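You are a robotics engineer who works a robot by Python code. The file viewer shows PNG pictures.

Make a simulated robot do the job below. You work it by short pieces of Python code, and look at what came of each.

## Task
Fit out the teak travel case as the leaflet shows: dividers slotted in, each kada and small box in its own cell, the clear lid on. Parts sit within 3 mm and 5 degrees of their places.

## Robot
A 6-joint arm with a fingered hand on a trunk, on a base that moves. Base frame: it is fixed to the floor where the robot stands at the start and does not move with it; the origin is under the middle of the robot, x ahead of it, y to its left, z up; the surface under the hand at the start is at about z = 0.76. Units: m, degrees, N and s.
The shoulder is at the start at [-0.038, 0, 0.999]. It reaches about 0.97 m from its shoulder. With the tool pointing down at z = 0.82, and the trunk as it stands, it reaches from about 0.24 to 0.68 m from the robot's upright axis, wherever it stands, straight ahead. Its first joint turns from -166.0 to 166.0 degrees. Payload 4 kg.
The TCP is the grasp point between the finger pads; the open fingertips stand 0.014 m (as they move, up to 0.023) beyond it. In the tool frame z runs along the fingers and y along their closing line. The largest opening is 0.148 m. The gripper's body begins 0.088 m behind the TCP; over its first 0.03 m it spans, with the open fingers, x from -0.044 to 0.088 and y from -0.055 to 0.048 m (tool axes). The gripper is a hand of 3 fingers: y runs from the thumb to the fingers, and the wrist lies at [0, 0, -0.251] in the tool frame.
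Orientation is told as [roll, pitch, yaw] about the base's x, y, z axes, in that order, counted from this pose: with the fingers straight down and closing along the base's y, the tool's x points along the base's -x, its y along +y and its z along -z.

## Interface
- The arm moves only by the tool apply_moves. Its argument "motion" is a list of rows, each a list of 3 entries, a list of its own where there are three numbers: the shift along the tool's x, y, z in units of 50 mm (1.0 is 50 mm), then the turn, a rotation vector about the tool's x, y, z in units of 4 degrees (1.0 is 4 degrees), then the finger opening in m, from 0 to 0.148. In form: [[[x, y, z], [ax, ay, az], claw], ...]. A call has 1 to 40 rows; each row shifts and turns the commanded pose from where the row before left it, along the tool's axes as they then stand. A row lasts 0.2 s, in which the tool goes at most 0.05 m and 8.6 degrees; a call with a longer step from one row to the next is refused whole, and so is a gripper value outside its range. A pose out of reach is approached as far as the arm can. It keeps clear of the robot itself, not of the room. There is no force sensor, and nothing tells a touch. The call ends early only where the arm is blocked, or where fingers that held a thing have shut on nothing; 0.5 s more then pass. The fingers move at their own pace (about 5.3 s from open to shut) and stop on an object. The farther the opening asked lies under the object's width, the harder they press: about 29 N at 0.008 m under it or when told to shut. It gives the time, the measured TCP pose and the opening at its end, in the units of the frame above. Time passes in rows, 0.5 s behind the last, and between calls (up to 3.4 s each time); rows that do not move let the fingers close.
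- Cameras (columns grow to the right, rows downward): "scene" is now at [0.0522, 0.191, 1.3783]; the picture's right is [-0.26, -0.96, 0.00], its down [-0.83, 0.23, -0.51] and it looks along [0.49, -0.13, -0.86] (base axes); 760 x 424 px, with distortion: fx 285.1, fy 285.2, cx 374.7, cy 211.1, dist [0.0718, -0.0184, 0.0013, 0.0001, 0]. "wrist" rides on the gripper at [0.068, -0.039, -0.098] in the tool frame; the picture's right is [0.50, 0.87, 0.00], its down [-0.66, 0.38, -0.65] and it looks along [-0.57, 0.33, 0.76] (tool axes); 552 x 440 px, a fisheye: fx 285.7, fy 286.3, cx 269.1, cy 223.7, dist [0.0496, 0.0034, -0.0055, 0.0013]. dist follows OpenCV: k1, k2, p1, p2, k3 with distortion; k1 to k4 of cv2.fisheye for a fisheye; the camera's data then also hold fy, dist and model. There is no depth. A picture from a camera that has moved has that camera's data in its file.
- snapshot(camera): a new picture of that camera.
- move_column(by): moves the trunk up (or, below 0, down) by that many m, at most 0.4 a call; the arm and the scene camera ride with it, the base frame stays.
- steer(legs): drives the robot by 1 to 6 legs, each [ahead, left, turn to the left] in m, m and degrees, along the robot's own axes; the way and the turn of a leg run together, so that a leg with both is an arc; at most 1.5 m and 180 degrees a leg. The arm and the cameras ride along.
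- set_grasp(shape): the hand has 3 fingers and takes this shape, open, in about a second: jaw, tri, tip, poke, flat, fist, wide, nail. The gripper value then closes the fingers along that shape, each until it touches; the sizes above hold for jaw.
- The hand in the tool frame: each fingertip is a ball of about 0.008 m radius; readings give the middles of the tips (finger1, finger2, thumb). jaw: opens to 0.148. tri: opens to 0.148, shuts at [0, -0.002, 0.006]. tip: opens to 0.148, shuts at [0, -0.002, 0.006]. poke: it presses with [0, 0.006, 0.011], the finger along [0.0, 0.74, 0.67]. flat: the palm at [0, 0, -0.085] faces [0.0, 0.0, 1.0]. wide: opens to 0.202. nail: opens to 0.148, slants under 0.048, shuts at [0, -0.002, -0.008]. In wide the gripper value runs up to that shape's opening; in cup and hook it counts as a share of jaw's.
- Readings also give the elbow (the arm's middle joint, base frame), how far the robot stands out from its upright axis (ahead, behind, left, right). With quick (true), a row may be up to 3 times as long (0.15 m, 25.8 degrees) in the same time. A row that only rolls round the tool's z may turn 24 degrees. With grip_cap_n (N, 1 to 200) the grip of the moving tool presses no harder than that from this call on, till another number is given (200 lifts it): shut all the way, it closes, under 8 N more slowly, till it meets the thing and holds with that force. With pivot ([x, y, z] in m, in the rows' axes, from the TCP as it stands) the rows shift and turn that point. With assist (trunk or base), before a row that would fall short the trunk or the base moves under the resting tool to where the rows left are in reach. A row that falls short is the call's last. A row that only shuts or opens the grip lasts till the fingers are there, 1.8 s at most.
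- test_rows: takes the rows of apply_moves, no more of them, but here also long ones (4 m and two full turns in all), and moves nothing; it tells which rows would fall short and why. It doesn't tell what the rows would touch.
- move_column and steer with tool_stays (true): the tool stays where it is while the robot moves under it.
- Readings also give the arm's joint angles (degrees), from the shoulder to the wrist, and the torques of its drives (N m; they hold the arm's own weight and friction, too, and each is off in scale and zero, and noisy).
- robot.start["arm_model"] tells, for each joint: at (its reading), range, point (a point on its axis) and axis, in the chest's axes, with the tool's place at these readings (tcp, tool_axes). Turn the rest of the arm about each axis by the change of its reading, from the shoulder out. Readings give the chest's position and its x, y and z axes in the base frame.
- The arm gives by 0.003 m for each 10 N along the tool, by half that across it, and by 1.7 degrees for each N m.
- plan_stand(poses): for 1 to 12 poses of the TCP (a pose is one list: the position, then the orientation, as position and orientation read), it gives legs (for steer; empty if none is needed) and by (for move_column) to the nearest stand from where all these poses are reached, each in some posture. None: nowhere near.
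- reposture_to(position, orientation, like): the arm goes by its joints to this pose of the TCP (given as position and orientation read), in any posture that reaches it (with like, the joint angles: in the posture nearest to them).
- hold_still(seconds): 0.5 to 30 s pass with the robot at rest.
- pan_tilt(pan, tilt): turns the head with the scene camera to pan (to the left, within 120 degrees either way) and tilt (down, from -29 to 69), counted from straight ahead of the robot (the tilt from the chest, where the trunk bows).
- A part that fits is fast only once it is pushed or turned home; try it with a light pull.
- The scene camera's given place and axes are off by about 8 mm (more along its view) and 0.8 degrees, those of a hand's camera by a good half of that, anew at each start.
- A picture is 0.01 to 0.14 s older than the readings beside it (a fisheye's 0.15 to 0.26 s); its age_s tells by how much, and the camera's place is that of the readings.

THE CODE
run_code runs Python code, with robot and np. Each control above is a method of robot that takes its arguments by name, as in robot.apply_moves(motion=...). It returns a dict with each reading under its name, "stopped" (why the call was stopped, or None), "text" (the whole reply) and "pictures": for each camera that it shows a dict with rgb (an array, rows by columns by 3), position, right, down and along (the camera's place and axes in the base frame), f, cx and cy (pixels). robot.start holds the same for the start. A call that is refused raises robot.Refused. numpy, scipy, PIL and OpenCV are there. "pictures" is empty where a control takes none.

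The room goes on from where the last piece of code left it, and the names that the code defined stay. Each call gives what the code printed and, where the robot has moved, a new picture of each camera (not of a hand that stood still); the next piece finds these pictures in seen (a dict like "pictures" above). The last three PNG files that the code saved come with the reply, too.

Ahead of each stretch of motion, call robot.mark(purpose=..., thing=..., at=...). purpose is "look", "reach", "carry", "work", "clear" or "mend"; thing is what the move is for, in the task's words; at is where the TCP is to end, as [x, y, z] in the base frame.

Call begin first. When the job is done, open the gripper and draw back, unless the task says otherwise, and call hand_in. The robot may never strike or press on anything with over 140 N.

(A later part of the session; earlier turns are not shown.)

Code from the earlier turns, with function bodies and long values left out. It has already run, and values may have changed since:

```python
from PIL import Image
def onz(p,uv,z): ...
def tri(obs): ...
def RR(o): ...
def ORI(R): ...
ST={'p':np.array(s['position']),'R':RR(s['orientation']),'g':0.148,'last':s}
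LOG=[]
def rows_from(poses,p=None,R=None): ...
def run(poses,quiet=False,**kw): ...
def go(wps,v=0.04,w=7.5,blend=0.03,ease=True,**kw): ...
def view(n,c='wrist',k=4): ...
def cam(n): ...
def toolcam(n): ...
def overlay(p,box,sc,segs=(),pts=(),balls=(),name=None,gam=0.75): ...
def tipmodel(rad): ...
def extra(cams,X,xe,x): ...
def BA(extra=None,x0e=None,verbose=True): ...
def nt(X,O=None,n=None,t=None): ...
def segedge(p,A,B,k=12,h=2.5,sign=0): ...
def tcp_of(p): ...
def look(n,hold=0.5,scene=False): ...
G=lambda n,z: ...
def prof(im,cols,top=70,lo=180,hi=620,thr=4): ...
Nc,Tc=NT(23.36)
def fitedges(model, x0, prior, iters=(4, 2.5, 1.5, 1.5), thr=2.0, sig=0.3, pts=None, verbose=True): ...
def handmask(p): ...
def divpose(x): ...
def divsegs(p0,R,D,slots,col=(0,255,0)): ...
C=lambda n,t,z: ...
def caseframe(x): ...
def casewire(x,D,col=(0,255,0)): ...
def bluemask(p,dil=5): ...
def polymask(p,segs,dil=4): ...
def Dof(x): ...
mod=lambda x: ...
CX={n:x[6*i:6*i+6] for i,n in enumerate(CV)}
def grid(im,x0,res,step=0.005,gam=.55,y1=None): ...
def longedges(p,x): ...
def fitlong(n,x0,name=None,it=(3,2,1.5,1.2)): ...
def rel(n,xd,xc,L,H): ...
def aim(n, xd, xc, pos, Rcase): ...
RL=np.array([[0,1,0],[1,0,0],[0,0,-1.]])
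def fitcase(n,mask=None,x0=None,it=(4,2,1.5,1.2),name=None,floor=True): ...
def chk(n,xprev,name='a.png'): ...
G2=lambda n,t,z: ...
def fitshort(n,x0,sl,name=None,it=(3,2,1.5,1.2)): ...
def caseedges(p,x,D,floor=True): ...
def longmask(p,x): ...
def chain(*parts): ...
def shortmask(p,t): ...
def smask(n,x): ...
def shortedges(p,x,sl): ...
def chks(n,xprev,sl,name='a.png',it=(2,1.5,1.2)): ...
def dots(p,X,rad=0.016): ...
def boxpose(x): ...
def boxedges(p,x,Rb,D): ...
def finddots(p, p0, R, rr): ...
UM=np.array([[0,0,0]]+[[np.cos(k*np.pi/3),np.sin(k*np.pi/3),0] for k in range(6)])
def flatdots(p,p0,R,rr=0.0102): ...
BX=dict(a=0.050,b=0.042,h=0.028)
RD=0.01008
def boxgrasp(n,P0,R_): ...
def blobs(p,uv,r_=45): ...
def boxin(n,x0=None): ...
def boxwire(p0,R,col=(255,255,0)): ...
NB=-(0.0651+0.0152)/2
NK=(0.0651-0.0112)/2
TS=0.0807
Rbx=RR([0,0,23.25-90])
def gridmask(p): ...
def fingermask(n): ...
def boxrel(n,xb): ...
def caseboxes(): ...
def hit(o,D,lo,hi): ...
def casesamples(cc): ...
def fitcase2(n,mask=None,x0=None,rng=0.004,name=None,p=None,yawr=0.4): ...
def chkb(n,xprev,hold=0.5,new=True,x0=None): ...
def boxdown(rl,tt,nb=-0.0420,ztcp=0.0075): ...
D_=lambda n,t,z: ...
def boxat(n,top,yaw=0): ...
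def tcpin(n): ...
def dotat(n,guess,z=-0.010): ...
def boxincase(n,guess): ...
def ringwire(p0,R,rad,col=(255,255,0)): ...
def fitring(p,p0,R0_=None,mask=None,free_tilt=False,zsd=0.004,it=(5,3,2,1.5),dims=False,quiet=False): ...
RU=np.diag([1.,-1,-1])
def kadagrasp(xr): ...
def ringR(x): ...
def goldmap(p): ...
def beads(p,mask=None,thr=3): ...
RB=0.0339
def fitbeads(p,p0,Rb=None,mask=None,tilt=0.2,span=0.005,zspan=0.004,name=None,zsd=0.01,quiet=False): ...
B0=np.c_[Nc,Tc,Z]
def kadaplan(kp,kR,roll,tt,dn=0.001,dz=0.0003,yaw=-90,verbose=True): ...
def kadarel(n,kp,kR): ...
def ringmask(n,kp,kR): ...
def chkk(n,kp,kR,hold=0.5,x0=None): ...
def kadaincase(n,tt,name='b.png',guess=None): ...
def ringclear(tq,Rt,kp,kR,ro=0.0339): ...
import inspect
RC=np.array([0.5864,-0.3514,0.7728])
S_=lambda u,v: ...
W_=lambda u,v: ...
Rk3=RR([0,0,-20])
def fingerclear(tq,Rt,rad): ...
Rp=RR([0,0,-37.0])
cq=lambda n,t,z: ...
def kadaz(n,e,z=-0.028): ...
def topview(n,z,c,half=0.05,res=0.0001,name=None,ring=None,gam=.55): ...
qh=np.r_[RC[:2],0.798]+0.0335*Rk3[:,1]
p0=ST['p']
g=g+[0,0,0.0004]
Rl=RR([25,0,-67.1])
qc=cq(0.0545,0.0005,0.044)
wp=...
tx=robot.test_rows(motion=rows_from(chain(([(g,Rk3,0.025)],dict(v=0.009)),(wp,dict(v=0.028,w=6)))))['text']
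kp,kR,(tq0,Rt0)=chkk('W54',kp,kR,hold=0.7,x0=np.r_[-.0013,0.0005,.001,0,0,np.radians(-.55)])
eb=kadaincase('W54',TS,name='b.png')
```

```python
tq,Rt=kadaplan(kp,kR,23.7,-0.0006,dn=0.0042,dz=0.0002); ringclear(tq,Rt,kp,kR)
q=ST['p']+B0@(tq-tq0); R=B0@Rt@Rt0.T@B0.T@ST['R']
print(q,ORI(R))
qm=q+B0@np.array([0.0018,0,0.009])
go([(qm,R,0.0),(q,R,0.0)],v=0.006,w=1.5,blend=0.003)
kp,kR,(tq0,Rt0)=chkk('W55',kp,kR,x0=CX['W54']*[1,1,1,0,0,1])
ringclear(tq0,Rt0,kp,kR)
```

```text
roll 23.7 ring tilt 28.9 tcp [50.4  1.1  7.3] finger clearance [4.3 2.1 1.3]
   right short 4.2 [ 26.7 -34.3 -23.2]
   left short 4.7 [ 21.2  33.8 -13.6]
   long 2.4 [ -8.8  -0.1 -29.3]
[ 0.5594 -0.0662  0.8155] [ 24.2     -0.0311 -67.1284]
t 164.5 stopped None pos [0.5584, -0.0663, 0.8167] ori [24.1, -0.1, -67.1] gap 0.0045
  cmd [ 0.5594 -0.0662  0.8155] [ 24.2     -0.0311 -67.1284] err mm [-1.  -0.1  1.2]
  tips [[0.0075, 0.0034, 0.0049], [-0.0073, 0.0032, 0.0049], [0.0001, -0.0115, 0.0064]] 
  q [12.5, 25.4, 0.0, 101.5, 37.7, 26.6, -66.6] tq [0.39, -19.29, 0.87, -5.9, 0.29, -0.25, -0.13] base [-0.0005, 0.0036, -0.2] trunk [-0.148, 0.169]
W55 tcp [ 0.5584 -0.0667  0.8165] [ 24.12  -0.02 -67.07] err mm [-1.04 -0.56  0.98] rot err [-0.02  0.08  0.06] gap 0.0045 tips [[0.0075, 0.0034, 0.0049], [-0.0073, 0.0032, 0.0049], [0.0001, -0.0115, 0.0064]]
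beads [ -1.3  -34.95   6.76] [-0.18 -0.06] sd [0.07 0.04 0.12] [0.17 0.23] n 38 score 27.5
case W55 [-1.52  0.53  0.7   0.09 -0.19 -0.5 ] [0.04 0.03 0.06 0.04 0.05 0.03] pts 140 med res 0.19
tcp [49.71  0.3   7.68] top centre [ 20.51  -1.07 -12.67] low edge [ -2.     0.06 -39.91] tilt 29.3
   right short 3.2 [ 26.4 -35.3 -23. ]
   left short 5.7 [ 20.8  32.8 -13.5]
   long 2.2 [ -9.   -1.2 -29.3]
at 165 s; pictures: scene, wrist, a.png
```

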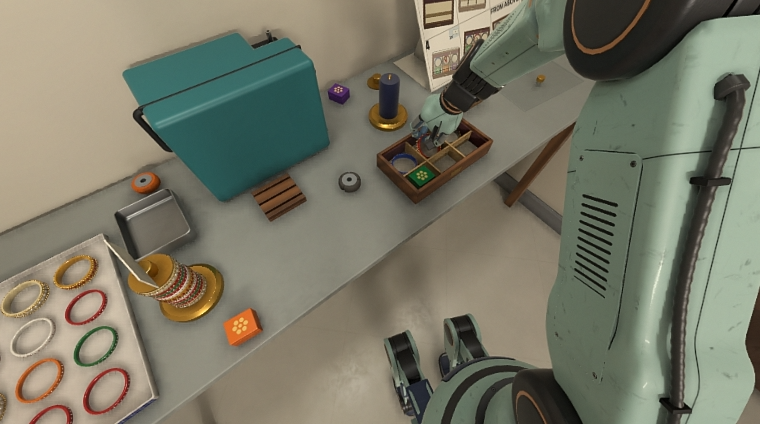

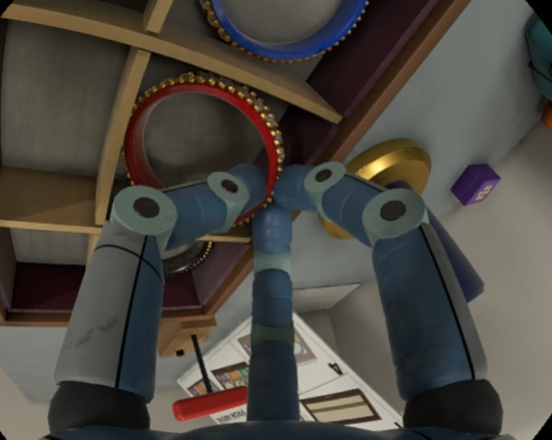

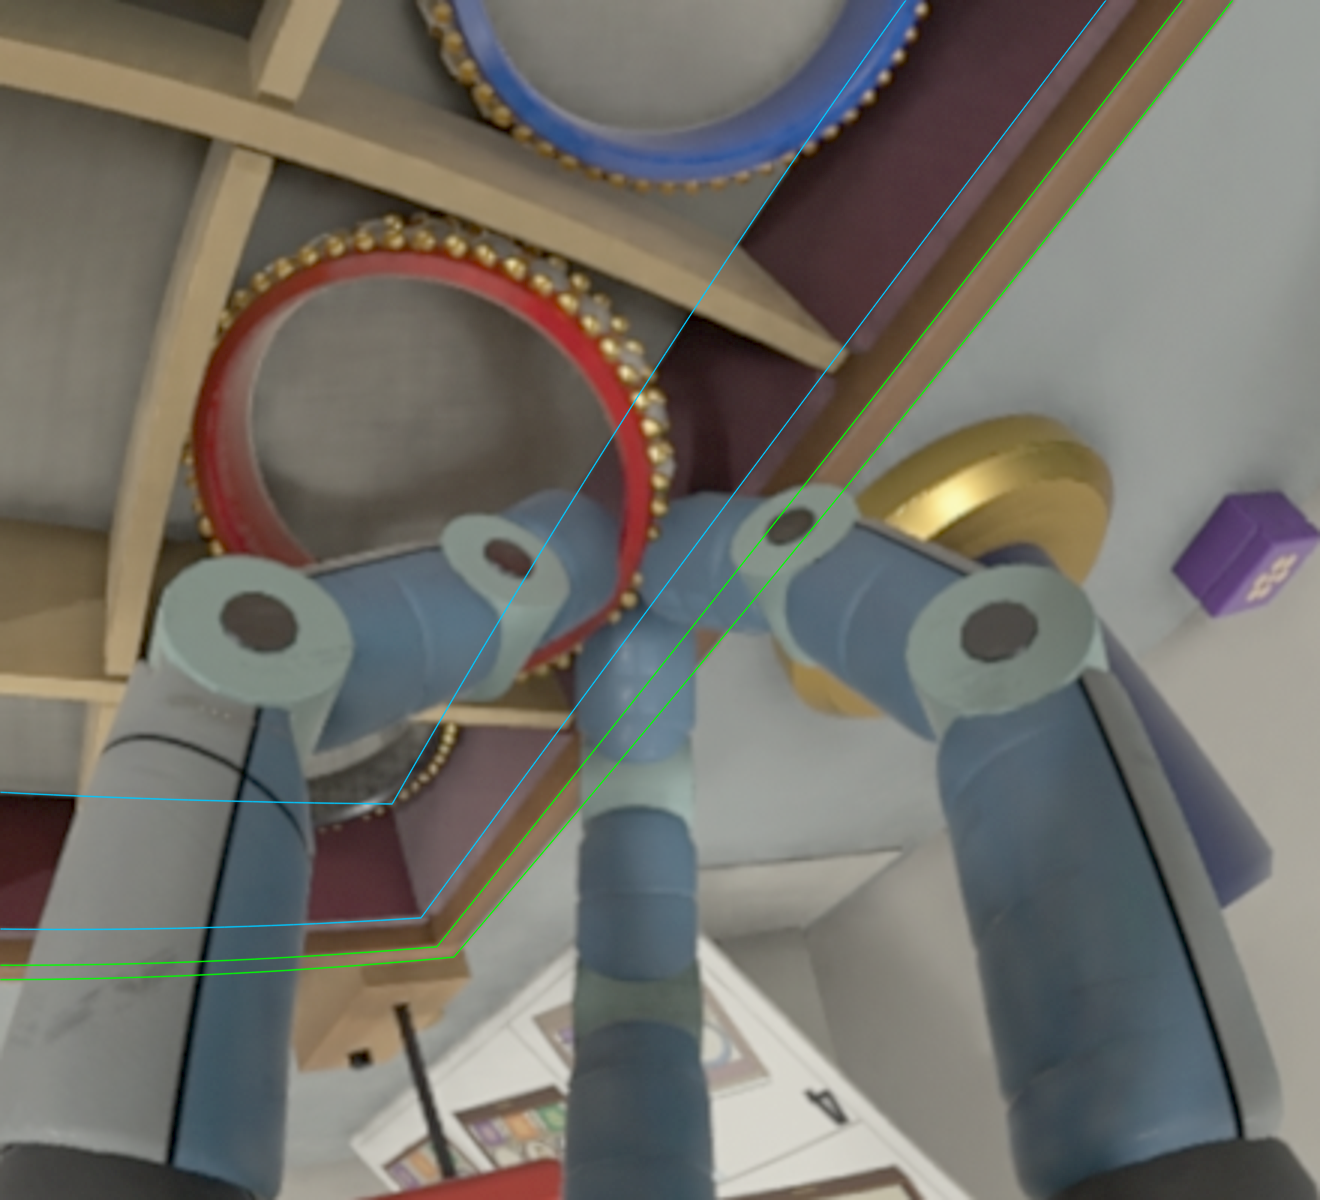

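```python
q=ST['p']+B0@np.array([0,0.0002,-0.0007]); R=ST['R']
run([(q,R,0.0),(q,R,0.016)])
look('W56',0.8); fitcase2('W56',fingermask('W56'),x0=CX['W55']*[1,1,1,0,0,1]); e=kadaincase('W56',0); print((kadaz('W56',e)-[NK,0,0])*1000)
eb=kadaincase('W56',TS,name=None); print((kadaz('W56',eb)-[NK,TS,0])*1000)
Image.fromarray(np.hstack([topview('W56',-0.028,(NK,t),res=.000125,ring=RB) for t in(TS,0)])).save('a.png')
```

```text
t 166.3 stopped None pos [0.5595, -0.0663, 0.8171] ori [24.0, 0.0, -67.1] gap 0.015
  cmd [ 0.5594 -0.066   0.8148] [ 24.2     -0.0311 -67.1284] err mm [ 0.1 -0.3  2.3]
  tips [[0.0128, 0.0076, 0.0056], [-0.0131, 0.0069, 0.006], [-0.0003, -0.017, 0.0063]] 
  q [12.4, 25.5, 0.0, 101.5, 37.8, 26.5, -66.7] tq [0.5, -19.91, 0.96, -6.07, 0.24, -0.23, -0.09] base [-0.0005, 0.0036, -0.2] trunk [-0.148, 0.169]
W56 tcp [ 0.5582 -0.0666  0.8166] [ 24.09  -0.04 -66.93] err mm [-1.2  -0.65  1.77] rot err [-0.05  0.1   0.2 ] gap 0.0151 tips [[0.014, 0.0082, 0.0056], [-0.0136, 0.0092, 0.0058], [-0.0003, -0.017, 0.0063]]
case W56 [-1.67  0.57  1.75  0.12 -0.09 -0.36] [0.04 0.03 0.06 0.05 0.05 0.03] pts 158 med res 0.20
beads [539.56 -76.8  780.27] [-0.64  0.15] sd [0.08 0.06 0.13] [0.22 0.19] n 34 score 28.9
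kada at [ 28.52  -1.85 -29.47] off [ 1.57 -1.85]
[  0.8724  -0.9714 -28.    ]
beads [507.32  -3.28 781.72] [0.05 0.31] sd [0.18 0.05 0.56] [0.37 0.63] n 25 score 22.1
kada at [ 27.57  78.43 -28.2 ] off [ 0.62 -2.27]
[  0.5289  -2.3035 -28.    ]
at 167 s; pictures: scene, wrist, b.png, a.png
```

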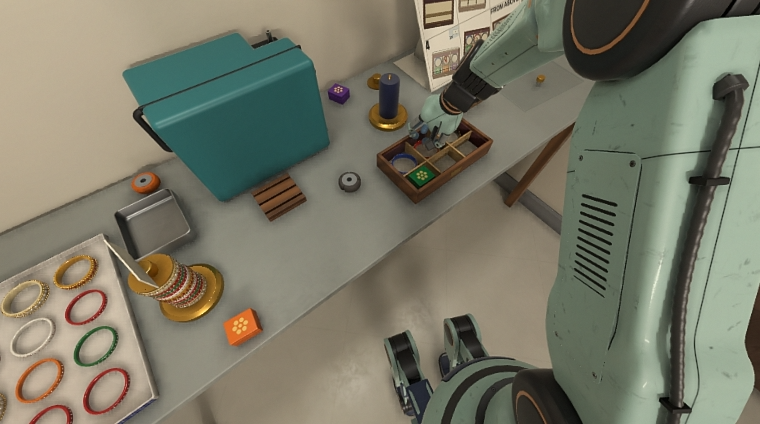

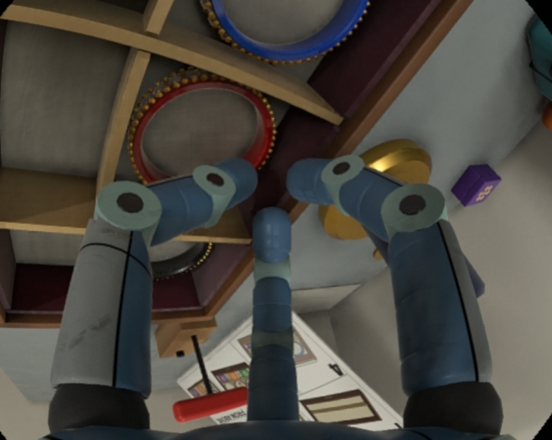

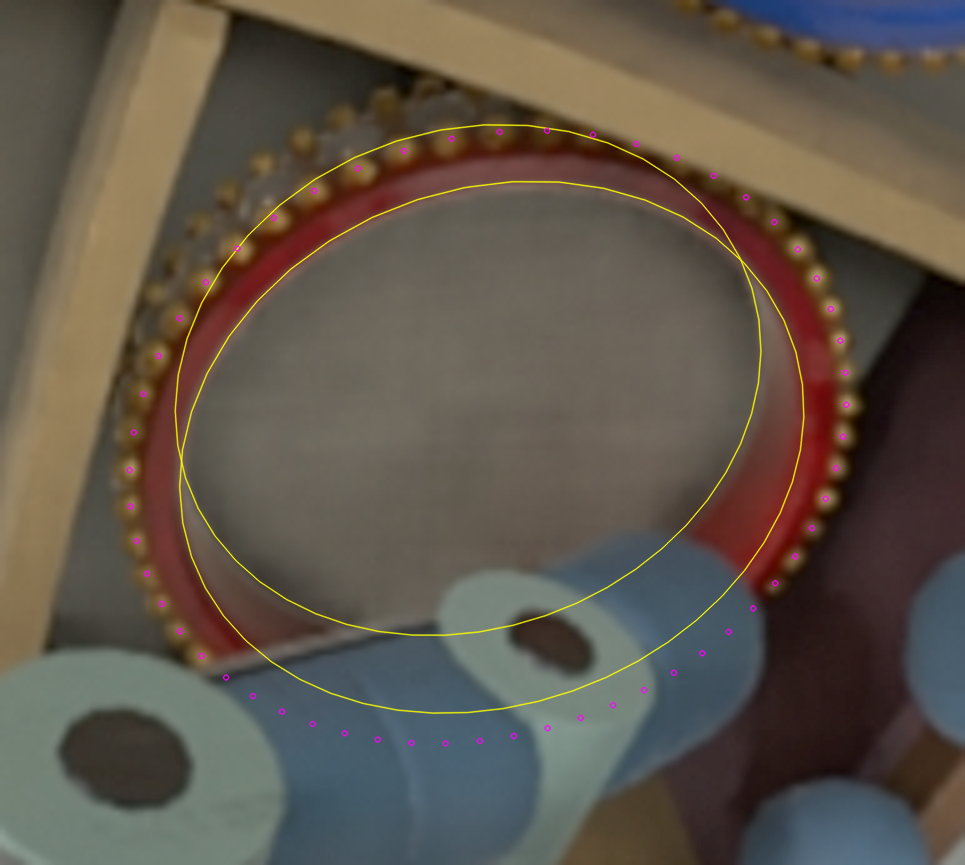

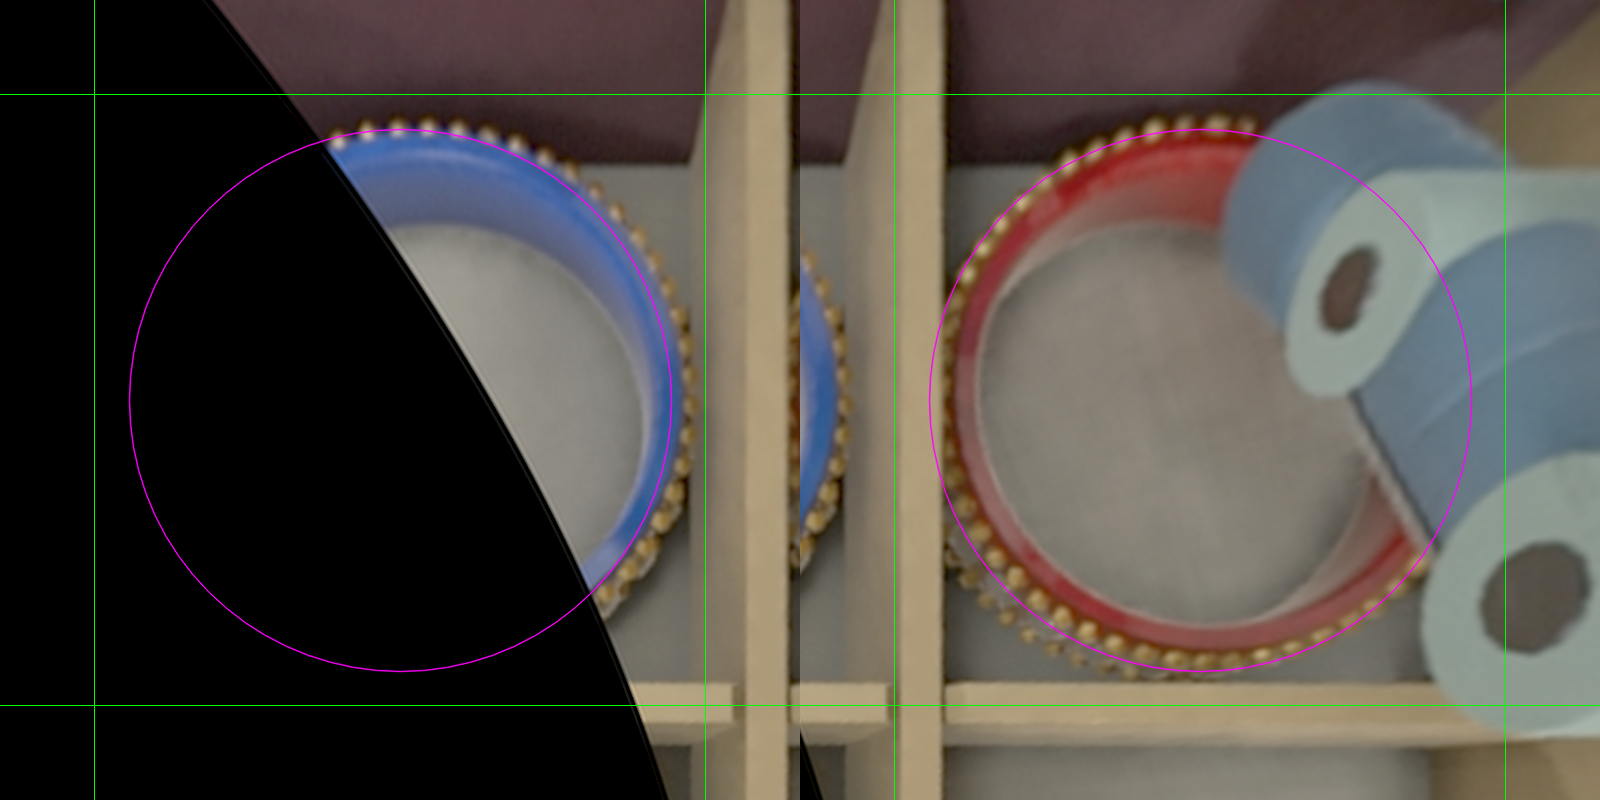

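```python
OFF=np.array([0.0002,0.0002,0.0010]); Rp=RR([0,0,-97.1])
print(fingerclear(np.array([NK,TS+0.003,-0.021]),RR([0,0,-120]),0.0145),fingerclear(np.array([NK,TS+0.006,-0.021]),RR([0,0,-120]),0.0145))
q=cq(NK,TS+0.0060,-0.0208)
robot.mark(purpose='work',thing='blue kada',at=list(map(float,q)))
run(chain(([(ST['p']+[-0.003,-0.001,0.028],RR([19,0,-70]),0.016),(cq(NK,TS+0.003,0.040),Rp,0.014),(cq(NK,TS+0.003,0.018),Rp,0.014)],dict(v=0.022,w=7,blend=0.014)),([(cq(NK,TS+0.003,-0.0208),Rp,0.014)],dict(v=0.010)),([(q,Rp,0.014)],dict(v=0.0015,ease=False))))
look('W57'); fitcase2('W57',fingermask('W57'),x0=np.r_[-.0013,0.0005,.001,0,0,np.radians(-.5)]); e=kadaincase('W57',TS,name=None); print(tcpin('W57'),(kadaz('W57',e)-[NK,TS,0])*1000)
Image.fromarray(np.hstack([topview('W57',z,(NK,TS),res=.000125,ring=RB) for z in(-0.028,-0.0063)])).save('a.png')
```

```text
[3.6 3.1 4.1] [3.6 5.4 4.1]
t 170.8 stopped None pos [0.5043, 0.0033, 0.787] ori [0.1, -0.2, -97.3] gap 0.0133
  cmd [0.5046 0.0038 0.7862] [  0.    0.  -97.1] err mm [-0.3 -0.5  0.8]
  tips [[0.011, 0.0069, 0.0045], [-0.0132, 0.0063, 0.006], [-0.0004, -0.0154, 0.0061]] 
  q [-0.5, 29.2, 0.0, 95.0, -0.5, 44.4, 8.0] tq [-0.9, -20.0, 0.91, -5.81, 0.2, -0.2, -0.04] base [-0.0005, 0.0036, -0.2] trunk [-0.148, 0.169]
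W57 tcp [0.503  0.004  0.7876] [  0.1   -0.17 -97.35] err mm [-1.59  0.18  1.41] rot err [-0.18 -0.08 -0.25] gap 0.0133 tips [[0.012, 0.0071, 0.006], [-0.0135, 0.0078, 0.0061], [-0.0004, -0.0154, 0.0061]]
case W57 [-2.1   1.21  0.14  0.12 -0.04 -0.73] [0.06 0.07 0.05 0.03 0.06 0.05] pts 213 med res 0.26
beads [506.79  -1.63 780.14] [-1.03  0.24] sd [0.09 0.17 0.25] [0.28 0.26] n 21 score 17.9
kada at [ 27.67  79.7  -28.16] off [ 0.72 -1.  ]
[ 0.0264  0.0864 -0.0207] [  0.7163  -0.8797 -28.    ]
at 171 s; pictures: scene, wrist, a.png
```

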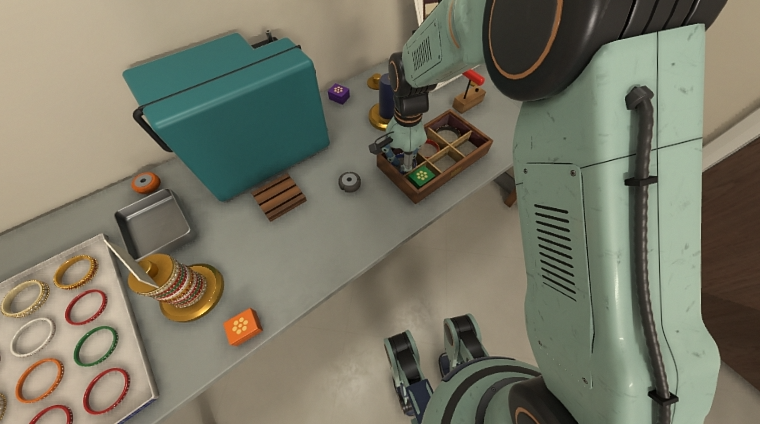

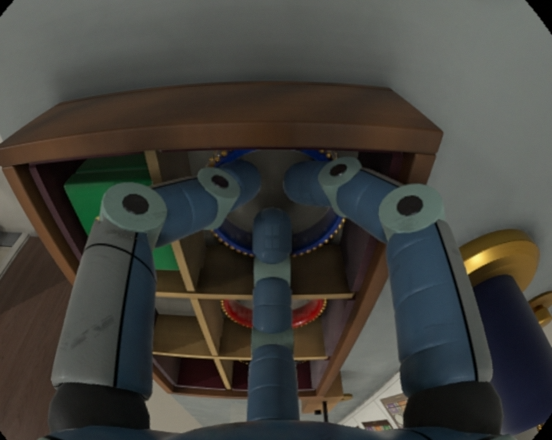

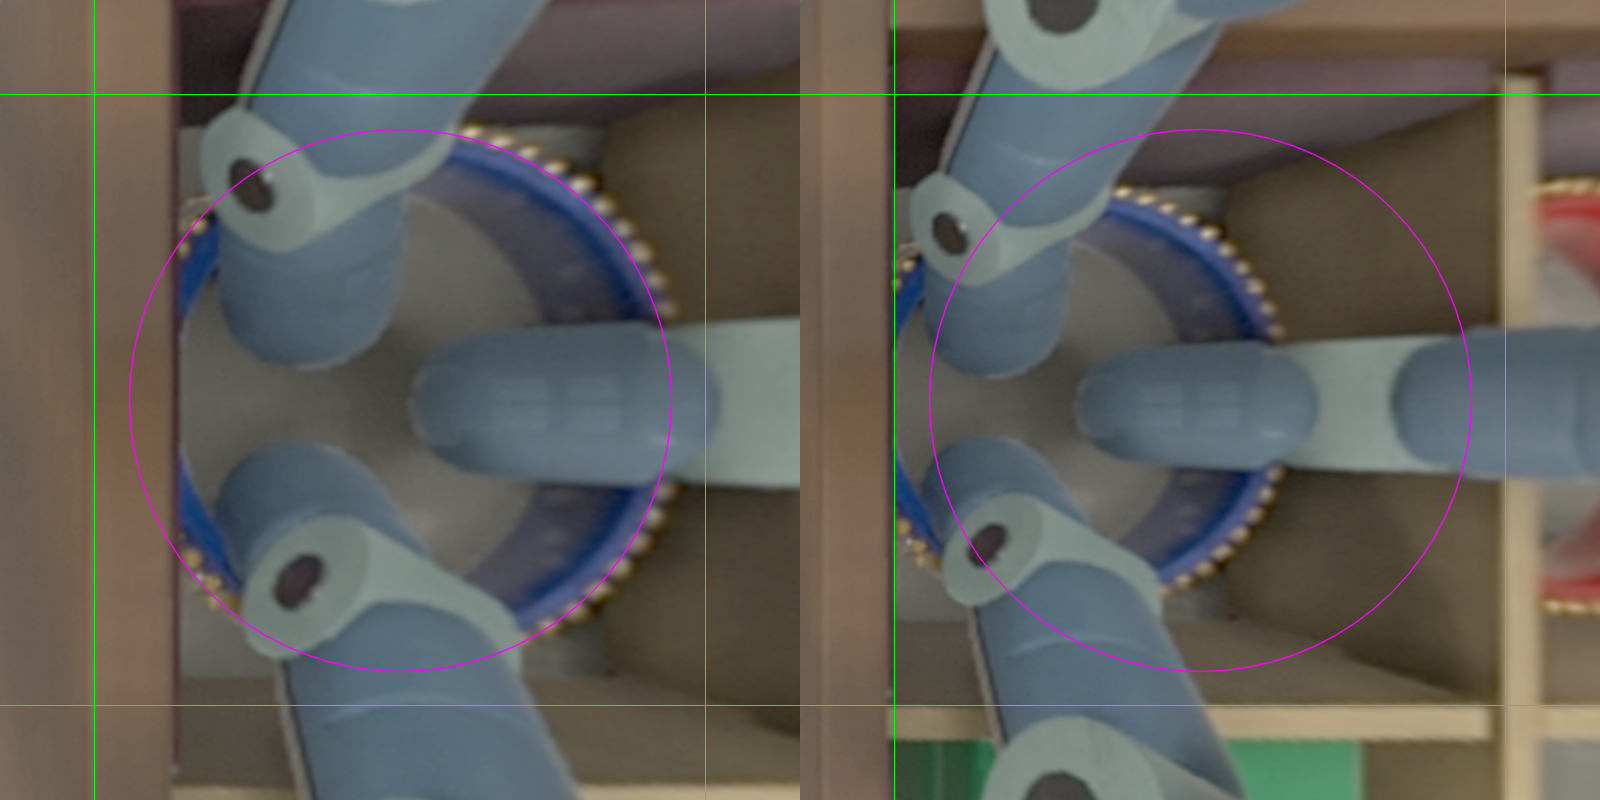

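```python
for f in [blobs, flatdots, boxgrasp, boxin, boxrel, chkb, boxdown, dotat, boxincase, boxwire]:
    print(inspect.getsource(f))
print(ORI(Rbx),NB)
view('S57','scene'); s=cam('S57')
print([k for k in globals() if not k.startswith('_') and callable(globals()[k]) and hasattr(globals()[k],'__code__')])
```

```text
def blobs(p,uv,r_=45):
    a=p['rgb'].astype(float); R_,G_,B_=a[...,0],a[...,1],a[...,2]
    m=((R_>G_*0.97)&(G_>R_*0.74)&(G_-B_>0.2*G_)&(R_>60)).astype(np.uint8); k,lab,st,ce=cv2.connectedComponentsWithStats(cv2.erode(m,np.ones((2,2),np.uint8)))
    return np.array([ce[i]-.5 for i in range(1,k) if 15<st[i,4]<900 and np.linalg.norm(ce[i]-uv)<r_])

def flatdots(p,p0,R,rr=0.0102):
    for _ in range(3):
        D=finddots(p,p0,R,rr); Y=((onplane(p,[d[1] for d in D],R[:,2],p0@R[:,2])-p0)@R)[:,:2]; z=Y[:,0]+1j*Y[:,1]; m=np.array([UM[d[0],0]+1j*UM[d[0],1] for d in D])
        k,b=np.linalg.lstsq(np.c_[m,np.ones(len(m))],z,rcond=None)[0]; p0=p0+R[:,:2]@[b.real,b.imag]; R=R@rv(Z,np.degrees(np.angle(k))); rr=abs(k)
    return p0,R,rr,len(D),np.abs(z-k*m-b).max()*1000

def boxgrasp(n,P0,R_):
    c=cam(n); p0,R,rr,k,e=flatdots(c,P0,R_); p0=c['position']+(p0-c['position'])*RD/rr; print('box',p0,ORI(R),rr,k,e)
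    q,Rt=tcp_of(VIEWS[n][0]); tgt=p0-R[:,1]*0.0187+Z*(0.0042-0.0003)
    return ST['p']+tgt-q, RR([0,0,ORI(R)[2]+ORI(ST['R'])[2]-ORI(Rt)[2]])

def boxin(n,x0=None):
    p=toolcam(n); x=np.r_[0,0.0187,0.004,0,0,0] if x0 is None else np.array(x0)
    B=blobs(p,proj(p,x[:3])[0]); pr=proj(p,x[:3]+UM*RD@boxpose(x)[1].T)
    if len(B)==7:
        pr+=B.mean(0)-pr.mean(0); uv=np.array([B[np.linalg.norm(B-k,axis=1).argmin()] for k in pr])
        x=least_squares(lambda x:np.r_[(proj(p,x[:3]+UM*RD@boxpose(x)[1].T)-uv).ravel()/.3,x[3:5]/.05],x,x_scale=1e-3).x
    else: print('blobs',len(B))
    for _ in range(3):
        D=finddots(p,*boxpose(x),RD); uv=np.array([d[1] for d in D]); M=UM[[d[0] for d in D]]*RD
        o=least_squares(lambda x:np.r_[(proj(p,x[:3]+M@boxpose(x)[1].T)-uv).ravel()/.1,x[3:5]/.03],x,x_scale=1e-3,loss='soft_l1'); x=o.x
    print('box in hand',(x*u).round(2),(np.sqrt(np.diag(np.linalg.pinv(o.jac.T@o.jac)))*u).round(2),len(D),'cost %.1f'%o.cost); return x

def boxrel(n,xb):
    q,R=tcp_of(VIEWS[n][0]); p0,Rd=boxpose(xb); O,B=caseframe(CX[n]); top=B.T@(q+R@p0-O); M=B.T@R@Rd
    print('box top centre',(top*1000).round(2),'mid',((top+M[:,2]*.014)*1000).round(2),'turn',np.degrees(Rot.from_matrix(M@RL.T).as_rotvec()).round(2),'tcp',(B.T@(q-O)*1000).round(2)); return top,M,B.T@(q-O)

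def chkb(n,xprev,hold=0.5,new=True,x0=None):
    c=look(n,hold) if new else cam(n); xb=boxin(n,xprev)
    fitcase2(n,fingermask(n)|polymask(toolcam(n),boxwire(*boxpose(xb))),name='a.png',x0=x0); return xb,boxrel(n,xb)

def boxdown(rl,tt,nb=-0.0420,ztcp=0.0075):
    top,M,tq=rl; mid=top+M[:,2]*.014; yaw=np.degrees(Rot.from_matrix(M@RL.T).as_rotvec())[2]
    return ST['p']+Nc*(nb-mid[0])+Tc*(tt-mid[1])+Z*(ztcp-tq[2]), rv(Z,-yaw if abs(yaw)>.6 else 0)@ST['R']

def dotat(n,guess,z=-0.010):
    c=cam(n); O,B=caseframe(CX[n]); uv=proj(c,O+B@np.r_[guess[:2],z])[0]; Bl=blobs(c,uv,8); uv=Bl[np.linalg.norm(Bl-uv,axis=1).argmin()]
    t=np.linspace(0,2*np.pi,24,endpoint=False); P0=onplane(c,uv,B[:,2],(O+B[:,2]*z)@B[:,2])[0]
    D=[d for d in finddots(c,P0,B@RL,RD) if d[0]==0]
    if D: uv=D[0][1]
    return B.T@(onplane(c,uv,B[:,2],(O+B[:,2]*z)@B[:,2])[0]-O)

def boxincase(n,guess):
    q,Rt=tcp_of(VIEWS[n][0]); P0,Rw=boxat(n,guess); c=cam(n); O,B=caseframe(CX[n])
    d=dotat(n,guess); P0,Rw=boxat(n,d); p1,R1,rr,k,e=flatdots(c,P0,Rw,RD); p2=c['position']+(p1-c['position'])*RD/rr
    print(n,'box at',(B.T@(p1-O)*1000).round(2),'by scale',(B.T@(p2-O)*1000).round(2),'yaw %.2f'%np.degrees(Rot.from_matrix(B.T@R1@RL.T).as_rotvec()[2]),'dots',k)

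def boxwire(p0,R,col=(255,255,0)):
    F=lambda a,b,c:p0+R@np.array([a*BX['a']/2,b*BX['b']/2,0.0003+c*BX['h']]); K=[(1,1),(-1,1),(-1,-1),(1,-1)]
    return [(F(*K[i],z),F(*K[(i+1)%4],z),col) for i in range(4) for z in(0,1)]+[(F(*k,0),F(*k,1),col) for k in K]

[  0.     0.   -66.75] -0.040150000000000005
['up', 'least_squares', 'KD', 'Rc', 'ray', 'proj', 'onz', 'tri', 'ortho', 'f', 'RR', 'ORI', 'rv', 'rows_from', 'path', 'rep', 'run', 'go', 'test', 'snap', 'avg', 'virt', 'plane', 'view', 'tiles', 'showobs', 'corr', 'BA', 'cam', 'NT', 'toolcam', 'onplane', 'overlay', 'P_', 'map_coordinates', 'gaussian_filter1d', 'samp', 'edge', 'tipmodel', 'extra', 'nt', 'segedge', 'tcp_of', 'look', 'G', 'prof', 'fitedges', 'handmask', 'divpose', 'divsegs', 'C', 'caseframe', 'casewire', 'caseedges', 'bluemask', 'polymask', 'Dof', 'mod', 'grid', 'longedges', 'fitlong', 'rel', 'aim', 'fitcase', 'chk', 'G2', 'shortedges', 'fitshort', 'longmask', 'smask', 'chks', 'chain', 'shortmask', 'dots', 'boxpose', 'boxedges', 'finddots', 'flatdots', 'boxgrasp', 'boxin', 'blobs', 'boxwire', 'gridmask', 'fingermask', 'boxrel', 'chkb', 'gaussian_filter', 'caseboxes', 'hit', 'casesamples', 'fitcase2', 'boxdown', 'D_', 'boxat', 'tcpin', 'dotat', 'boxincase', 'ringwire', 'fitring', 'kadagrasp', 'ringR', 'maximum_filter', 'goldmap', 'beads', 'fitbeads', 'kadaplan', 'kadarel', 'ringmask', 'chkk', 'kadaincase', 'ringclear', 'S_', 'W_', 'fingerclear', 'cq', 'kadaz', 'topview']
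at 171 s; pictures: none, as the robot has not moved
```

```python
print(BX,RD,UM,RL)
PO=np.array([0.2135,0.4185,0.7893]); RO=RR([0,0,-73.7])
overlay(s,(190,280,300,370),9,boxwire(PO,RO),pts=PO+UM*RD@RO.T,name='a.png')
overlay(s,(315,72,365,116),18,name='b.png')
overlay(cam('W54'),(420,130,490,194),14,name='c.png')
```

```text
{'a': 0.05, 'b': 0.042, 'h': 0.028} 0.01008 [[ 0.     0.     0.   ]
 [ 1.     0.     0.   ]
 [ 0.5    0.866  0.   ]
 [-0.5    0.866  0.   ]
 [-1.     0.     0.   ]
 [-0.5   -0.866  0.   ]
 [ 0.5   -0.866  0.   ]] [[ 0.  1.  0.]
 [ 1.  0.  0.]
 [ 0.  0. -1.]]
at 171 s; pictures: a.png, b.png, c.png
```

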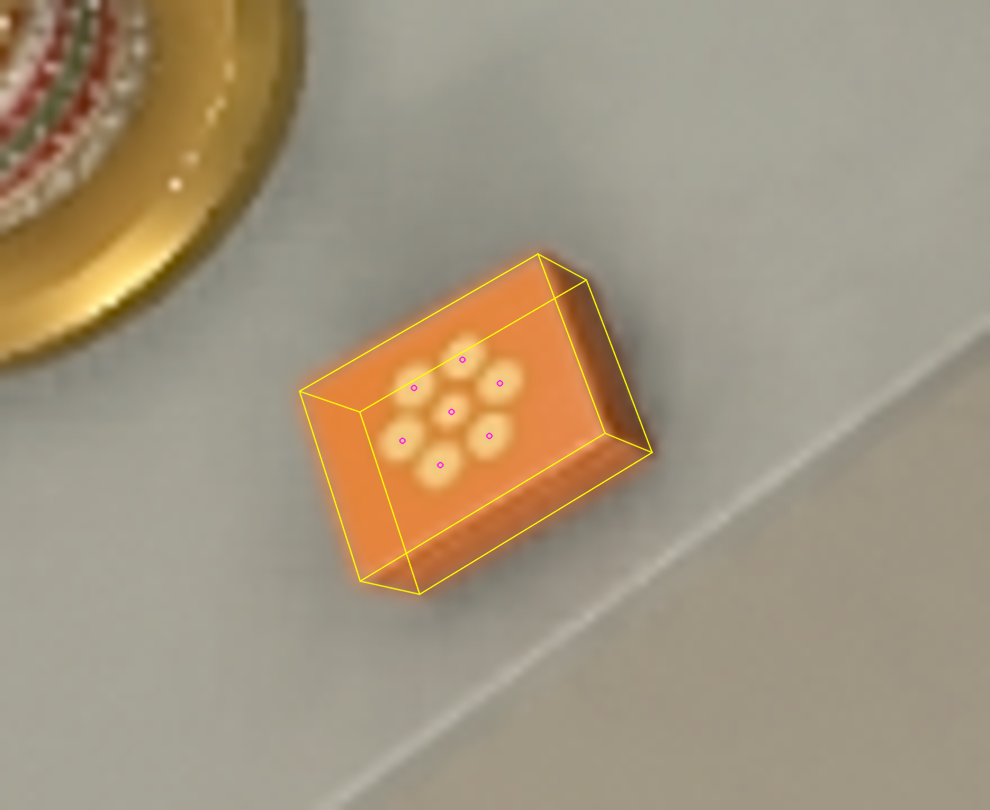

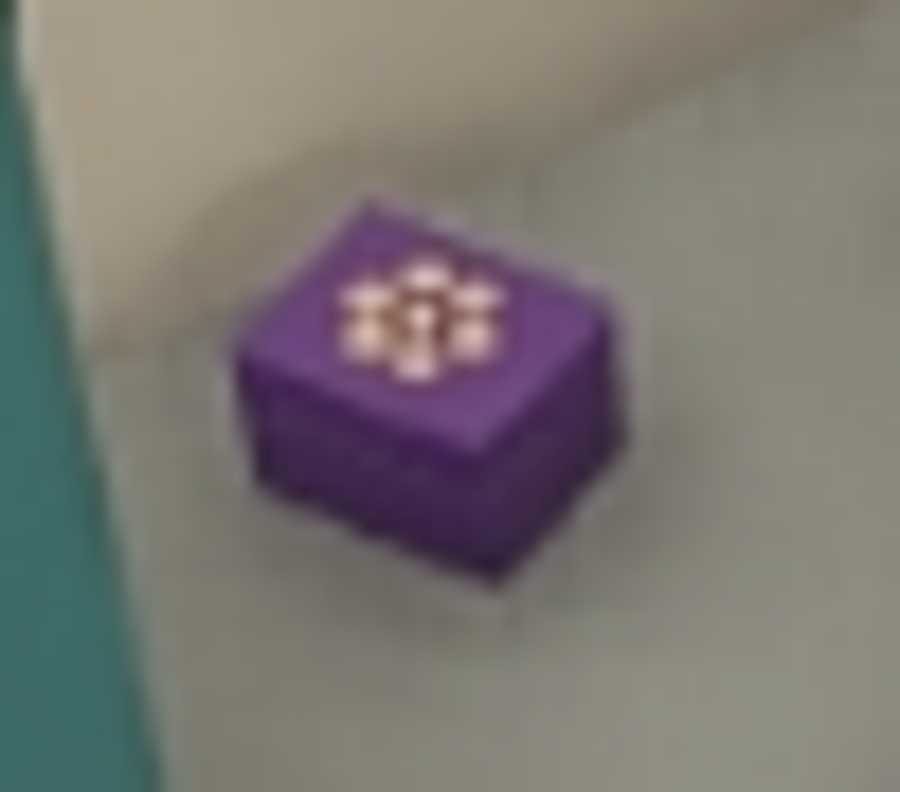

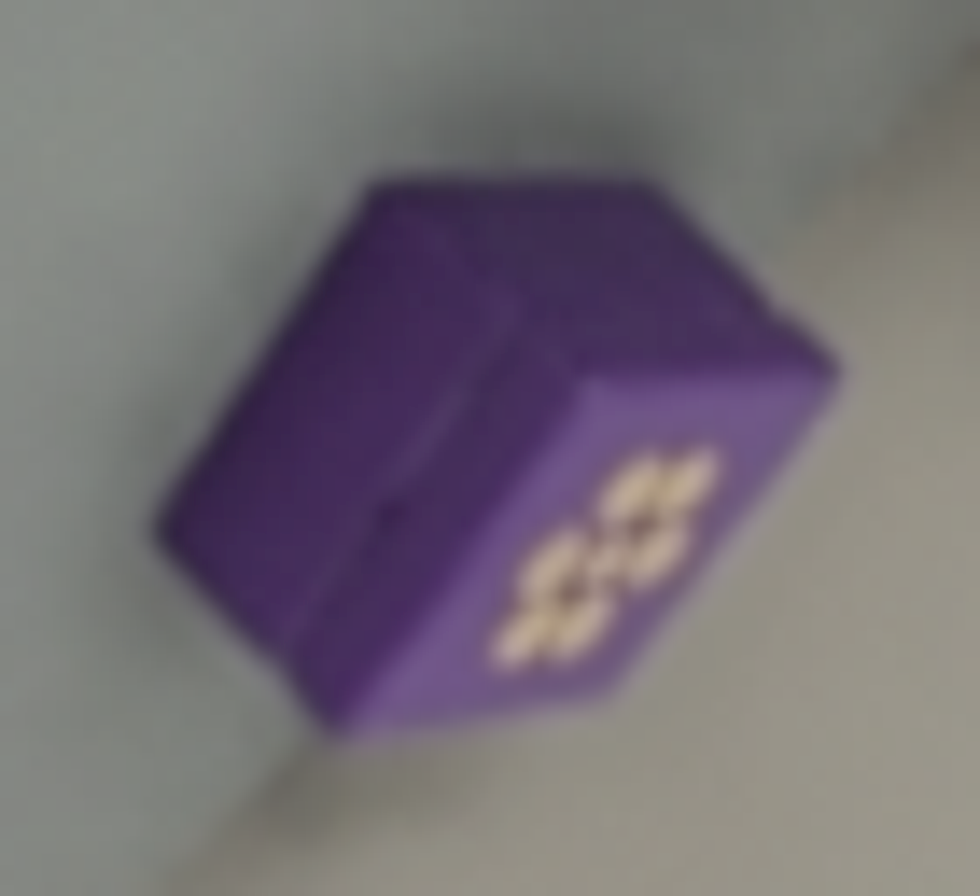

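```python
S_=lambda a,b:(s,(315+a/18-.47,72+b/18-.47)); W_=lambda a,b:(cam('W54'),(420+a/14-.46,130+b/14-.46))
print(tri([S_(422,318),W_(605,558)]))
K1=np.array([onz(*S_(*k),0.7893)[0] for k in((370,198),(238,345),(480,455),(612,298))]); K2=np.array([onz(*W_(*k),0.7893)[0] for k in((843,372),(583,378),(338,742),(615,695))])
for K in(K1,K2):
    d=np.roll(K,-1,0)-K; print(K.mean(0),np.linalg.norm(d,axis=1),np.degrees(np.arctan2(d[:,1],d[:,0])))
print('table back edge',onz(*S_(100,355),0.76),onz(*S_(860,10),0.76))
for i,r in enumerate(LOG):
    if 62<r['time_s']<115: print(r['time_s'],r['position'],r['orientation'],r['finger_gap'],r['fingertips'])
```

```text
(array([0.8284, 0.1034, 0.788 ]), [0.00013651422239679544, 0.00013651422239680495])
[0.8255 0.1033 0.7893] [0.0427 0.0505 0.0441 0.0501] [ 136.7731 -138.3487  -42.9085   43.2834]
[0.8225 0.1013 0.7893] [0.0512 0.0428 0.0512 0.0417] [-136.403   -41.8839   44.8398  138.0996]
table back edge [[0.8714 0.156  0.76  ]] [[0.9274 0.0027 0.76  ]]
63.0 [0.517, -0.0448, 0.8426] [-1.9, -0.1, -157.2] 0.0023 [[0.0062, 0.0037, 0.0046], [-0.0049, 0.0037, 0.0052], [0.0002, -0.0102, 0.0068]]
65.6 [0.517, -0.0442, 0.8254] [-1.7, -0.2, -157.3] 0.0023 [[0.0062, 0.0037, 0.0046], [-0.0049, 0.0037, 0.0052], [0.0002, -0.0102, 0.0068]]
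67.7 [0.5174, -0.0433, 0.7986] [-1.7, -0.2, -157.2] 0.0023 [[0.0062, 0.0037, 0.0046], [-0.0049, 0.0037, 0.0052], [0.0002, -0.0102, 0.0068]]
70.0 [0.5174, -0.0436, 0.8309] [-1.6, 0.0, -157.2] 0.0178 [[0.0138, 0.0086, 0.0054], [-0.0147, 0.0091, 0.0062], [0.0005, -0.0167, 0.0062]]
73.5 [0.3898, 0.0813, 0.8264] [0.0, -0.3, -48.8] 0.0773 [[0.0401, 0.0226, 0.0058], [-0.0409, 0.0244, 0.0062], [0.0, -0.0474, 0.006]]
77.4 [0.34, 0.0658, 0.7947] [0.2, -0.2, -49.9] 0.0541 [[0.032, 0.0187, 0.0062], [-0.0321, 0.0188, 0.0064], [0.0002, -0.0344, 0.0059]]
78.9 [0.3391, 0.0651, 0.8054] [0.1, -0.2, -49.9] 0.0539 [[0.0318, 0.0179, 0.0064], [-0.0313, 0.0168, 0.0068], [0.0002, -0.0344, 0.0059]]
81.8 [0.4303, -0.034, 0.8468] [-0.1, -0.2, -66.8] 0.0541 [[0.0307, 0.0167, 0.0058], [-0.0304, 0.0187, 0.0064], [0.0002, -0.0344, 0.0059]]
83.9 [0.4305, -0.0343, 0.8147] [-0.1, -0.3, -66.8] 0.0536 [[0.0312, 0.0178, 0.0059], [-0.0311, 0.0176, 0.0057], [0.0002, -0.0344, 0.0059]]
85.4 [0.4306, -0.0343, 0.8148] [-0.1, -0.3, -66.8] 0.0628 [[0.0308, 0.0206, 0.0054], [-0.0306, 0.0198, 0.0053], [-0.0003, -0.0388, 0.0057]]
86.5 [0.4286, -0.0349, 0.814] [-0.1, -0.3, -66.8] 0.0641 [[0.0331, 0.0201, 0.0058], [-0.0328, 0.0196, 0.0058], [0.0001, -0.0409, 0.0066]]
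88.0 [0.4293, -0.0357, 0.8158] [-0.1, -0.2, -66.9] 0.0669 [[0.0353, 0.0193, 0.0046], [-0.0349, 0.021, 0.0062], [0.0001, -0.0409, 0.0066]]
91.4 [0.451, -0.025, 0.8201] [-0.1, -0.3, -66.8] 0.0158 [[0.0142, 0.0077, 0.0064], [-0.0138, 0.0085, 0.0051], [0.0, -0.0166, 0.0062]]
92.5 [0.4501, -0.0264, 0.8128] [-0.1, -0.3, -66.8] 0.0161 [[0.0142, 0.0077, 0.0064], [-0.0138, 0.0085, 0.0051], [0.0, -0.0166, 0.0062]]
94.5 [0.4484, -0.027, 0.8122] [0.1, -0.1, -66.8] 0.0167 [[0.0131, 0.0086, 0.0066], [-0.0138, 0.0085, 0.0051], [0.0, -0.0166, 0.0062]]
96.3 [0.4439, -0.0263, 0.8136] [0.0, -0.1, -66.7] 0.0171 [[0.014, 0.0081, 0.0059], [-0.0138, 0.0085, 0.0051], [-0.0004, -0.016, 0.0061]]
98.5 [0.4442, -0.0254, 0.8562] [-0.2, -0.3, -66.7] 0.0161 [[0.015, 0.0078, 0.0067], [-0.0138, 0.0085, 0.0051], [-0.0004, -0.016, 0.0061]]
101.3 [0.3559, 0.199, 0.8065] [0.0, -0.3, -52.2] 0.016 [[0.015, 0.0078, 0.0067], [-0.0138, 0.0085, 0.0051], [-0.0004, -0.016, 0.0061]]
104.1 [0.3548, 0.2001, 0.7801] [0.2, -0.3, -51.6] 0.0328 [[0.0177, 0.0098, 0.0028], [-0.0174, 0.0096, 0.0037], [0.0004, -0.0207, 0.0044]]
105.4 [0.3551, 0.1989, 0.7879] [-0.2, -0.2, -51.5] 0.0285 [[0.01, 0.0065, 0.0008], [-0.0113, 0.0057, 0.0008], [-0.0008, -0.0151, 0.0021]]
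107.3 [0.356, 0.1995, 0.7784] [0.1, -0.3, -51.7] 0.0173 [[0.0129, 0.0082, 0.006], [-0.0128, 0.0077, 0.0052], [0.0006, -0.017, 0.006]]
108.4 [0.3529, 0.1999, 0.7777] [0.1, -0.3, -51.7] 0.0275 [[0.0161, 0.0086, 0.0039], [-0.0156, 0.0093, 0.0041], [0.0003, -0.0193, 0.005]]
111.5 [0.3865, 0.2116, 0.7921] [-0.1, -0.3, -66.4] 0.024 [[0.0169, 0.0102, 0.0053], [-0.017, 0.0108, 0.0067], [0.0002, -0.0194, 0.006]]
114.6 [0.3882, 0.215, 0.776] [-0.1, -0.3, -66.3] 0.0049 [[0.0077, 0.0056, 0.0042], [-0.0054, 0.0051, 0.0047], [0.0001, -0.0095, 0.0058]]
at 171 s; pictures: none, as the robot has not moved
```

```python
PP=np.array([0.826,0.103,0.7893])
YB=0.0207; qh=np.r_[(PO-RO[:,1]*YB)[:2],0.8235]
robot.mark(purpose='reach',thing='orange box',at=list(map(float,np.r_[qh[:2],0.794])))
p0=ST['p']
ps=chain([(p0+B0@np.array([0,-0.001,0.004]),Rp,0.014),(p0+B0@np.array([0,-0.0015,0.016]),Rp,0.014)],
  ([(np.r_[p0[:2],0.856],Rp,0.016),([0.35,0.22,0.875],RR([0,0,-85]),0.078),(qh+[0.005,-0.008,0.03],RO,0.078),(qh,RO,0.078)],dict(v=0.047,blend=0.025)))
tx=robot.test_rows(motion=rows_from(ps))['text']; print(tx)
if tx.startswith('every'):
    run(ps); c=look('W58'); overlay(c,(180,30,440,260),4,boxwire(PO,RO),pts=PO+UM*RD@RO.T,name='a.png')
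```

```text
every row is in reach
fingertips at the last pose, as now bent (base frame): [[0.197, 0.427, 0.817], [0.205, 0.403, 0.817], [0.179, 0.409, 0.817]]
t 175.2 stopped None pos [0.1922, 0.4142, 0.8237] ori [-0.3, -0.2, -73.9] gap 0.0771
  cmd [0.1936 0.4127 0.8235] [  0.    0.  -73.7] err mm [-1.4  1.5  0.2]
  tips [[0.0402, 0.0234, 0.0064], [-0.04, 0.0226, 0.0059], [-0.0003, -0.0471, 0.0068]] 
  q [-62.9, 23.9, 0.0, 109.1, -14.8, 43.1, 57.4] tq [-2.86, -17.6, 0.9, -5.67, 0.2, -0.18, -0.13] base [-0.0005, 0.0036, -0.2] trunk [-0.148, 0.169]
W58 tcp [0.192  0.4135 0.824 ] [ -0.27  -0.16 -73.92] err mm [-1.6   0.77  0.5 ] rot err [-0.23  0.21 -0.22] gap 0.0771 tips [[0.0402, 0.0234, 0.0064], [-0.04, 0.0226, 0.0059], [-0.0003, -0.0471, 0.0068]]
at 176 s; pictures: scene, wrist, a.png
```

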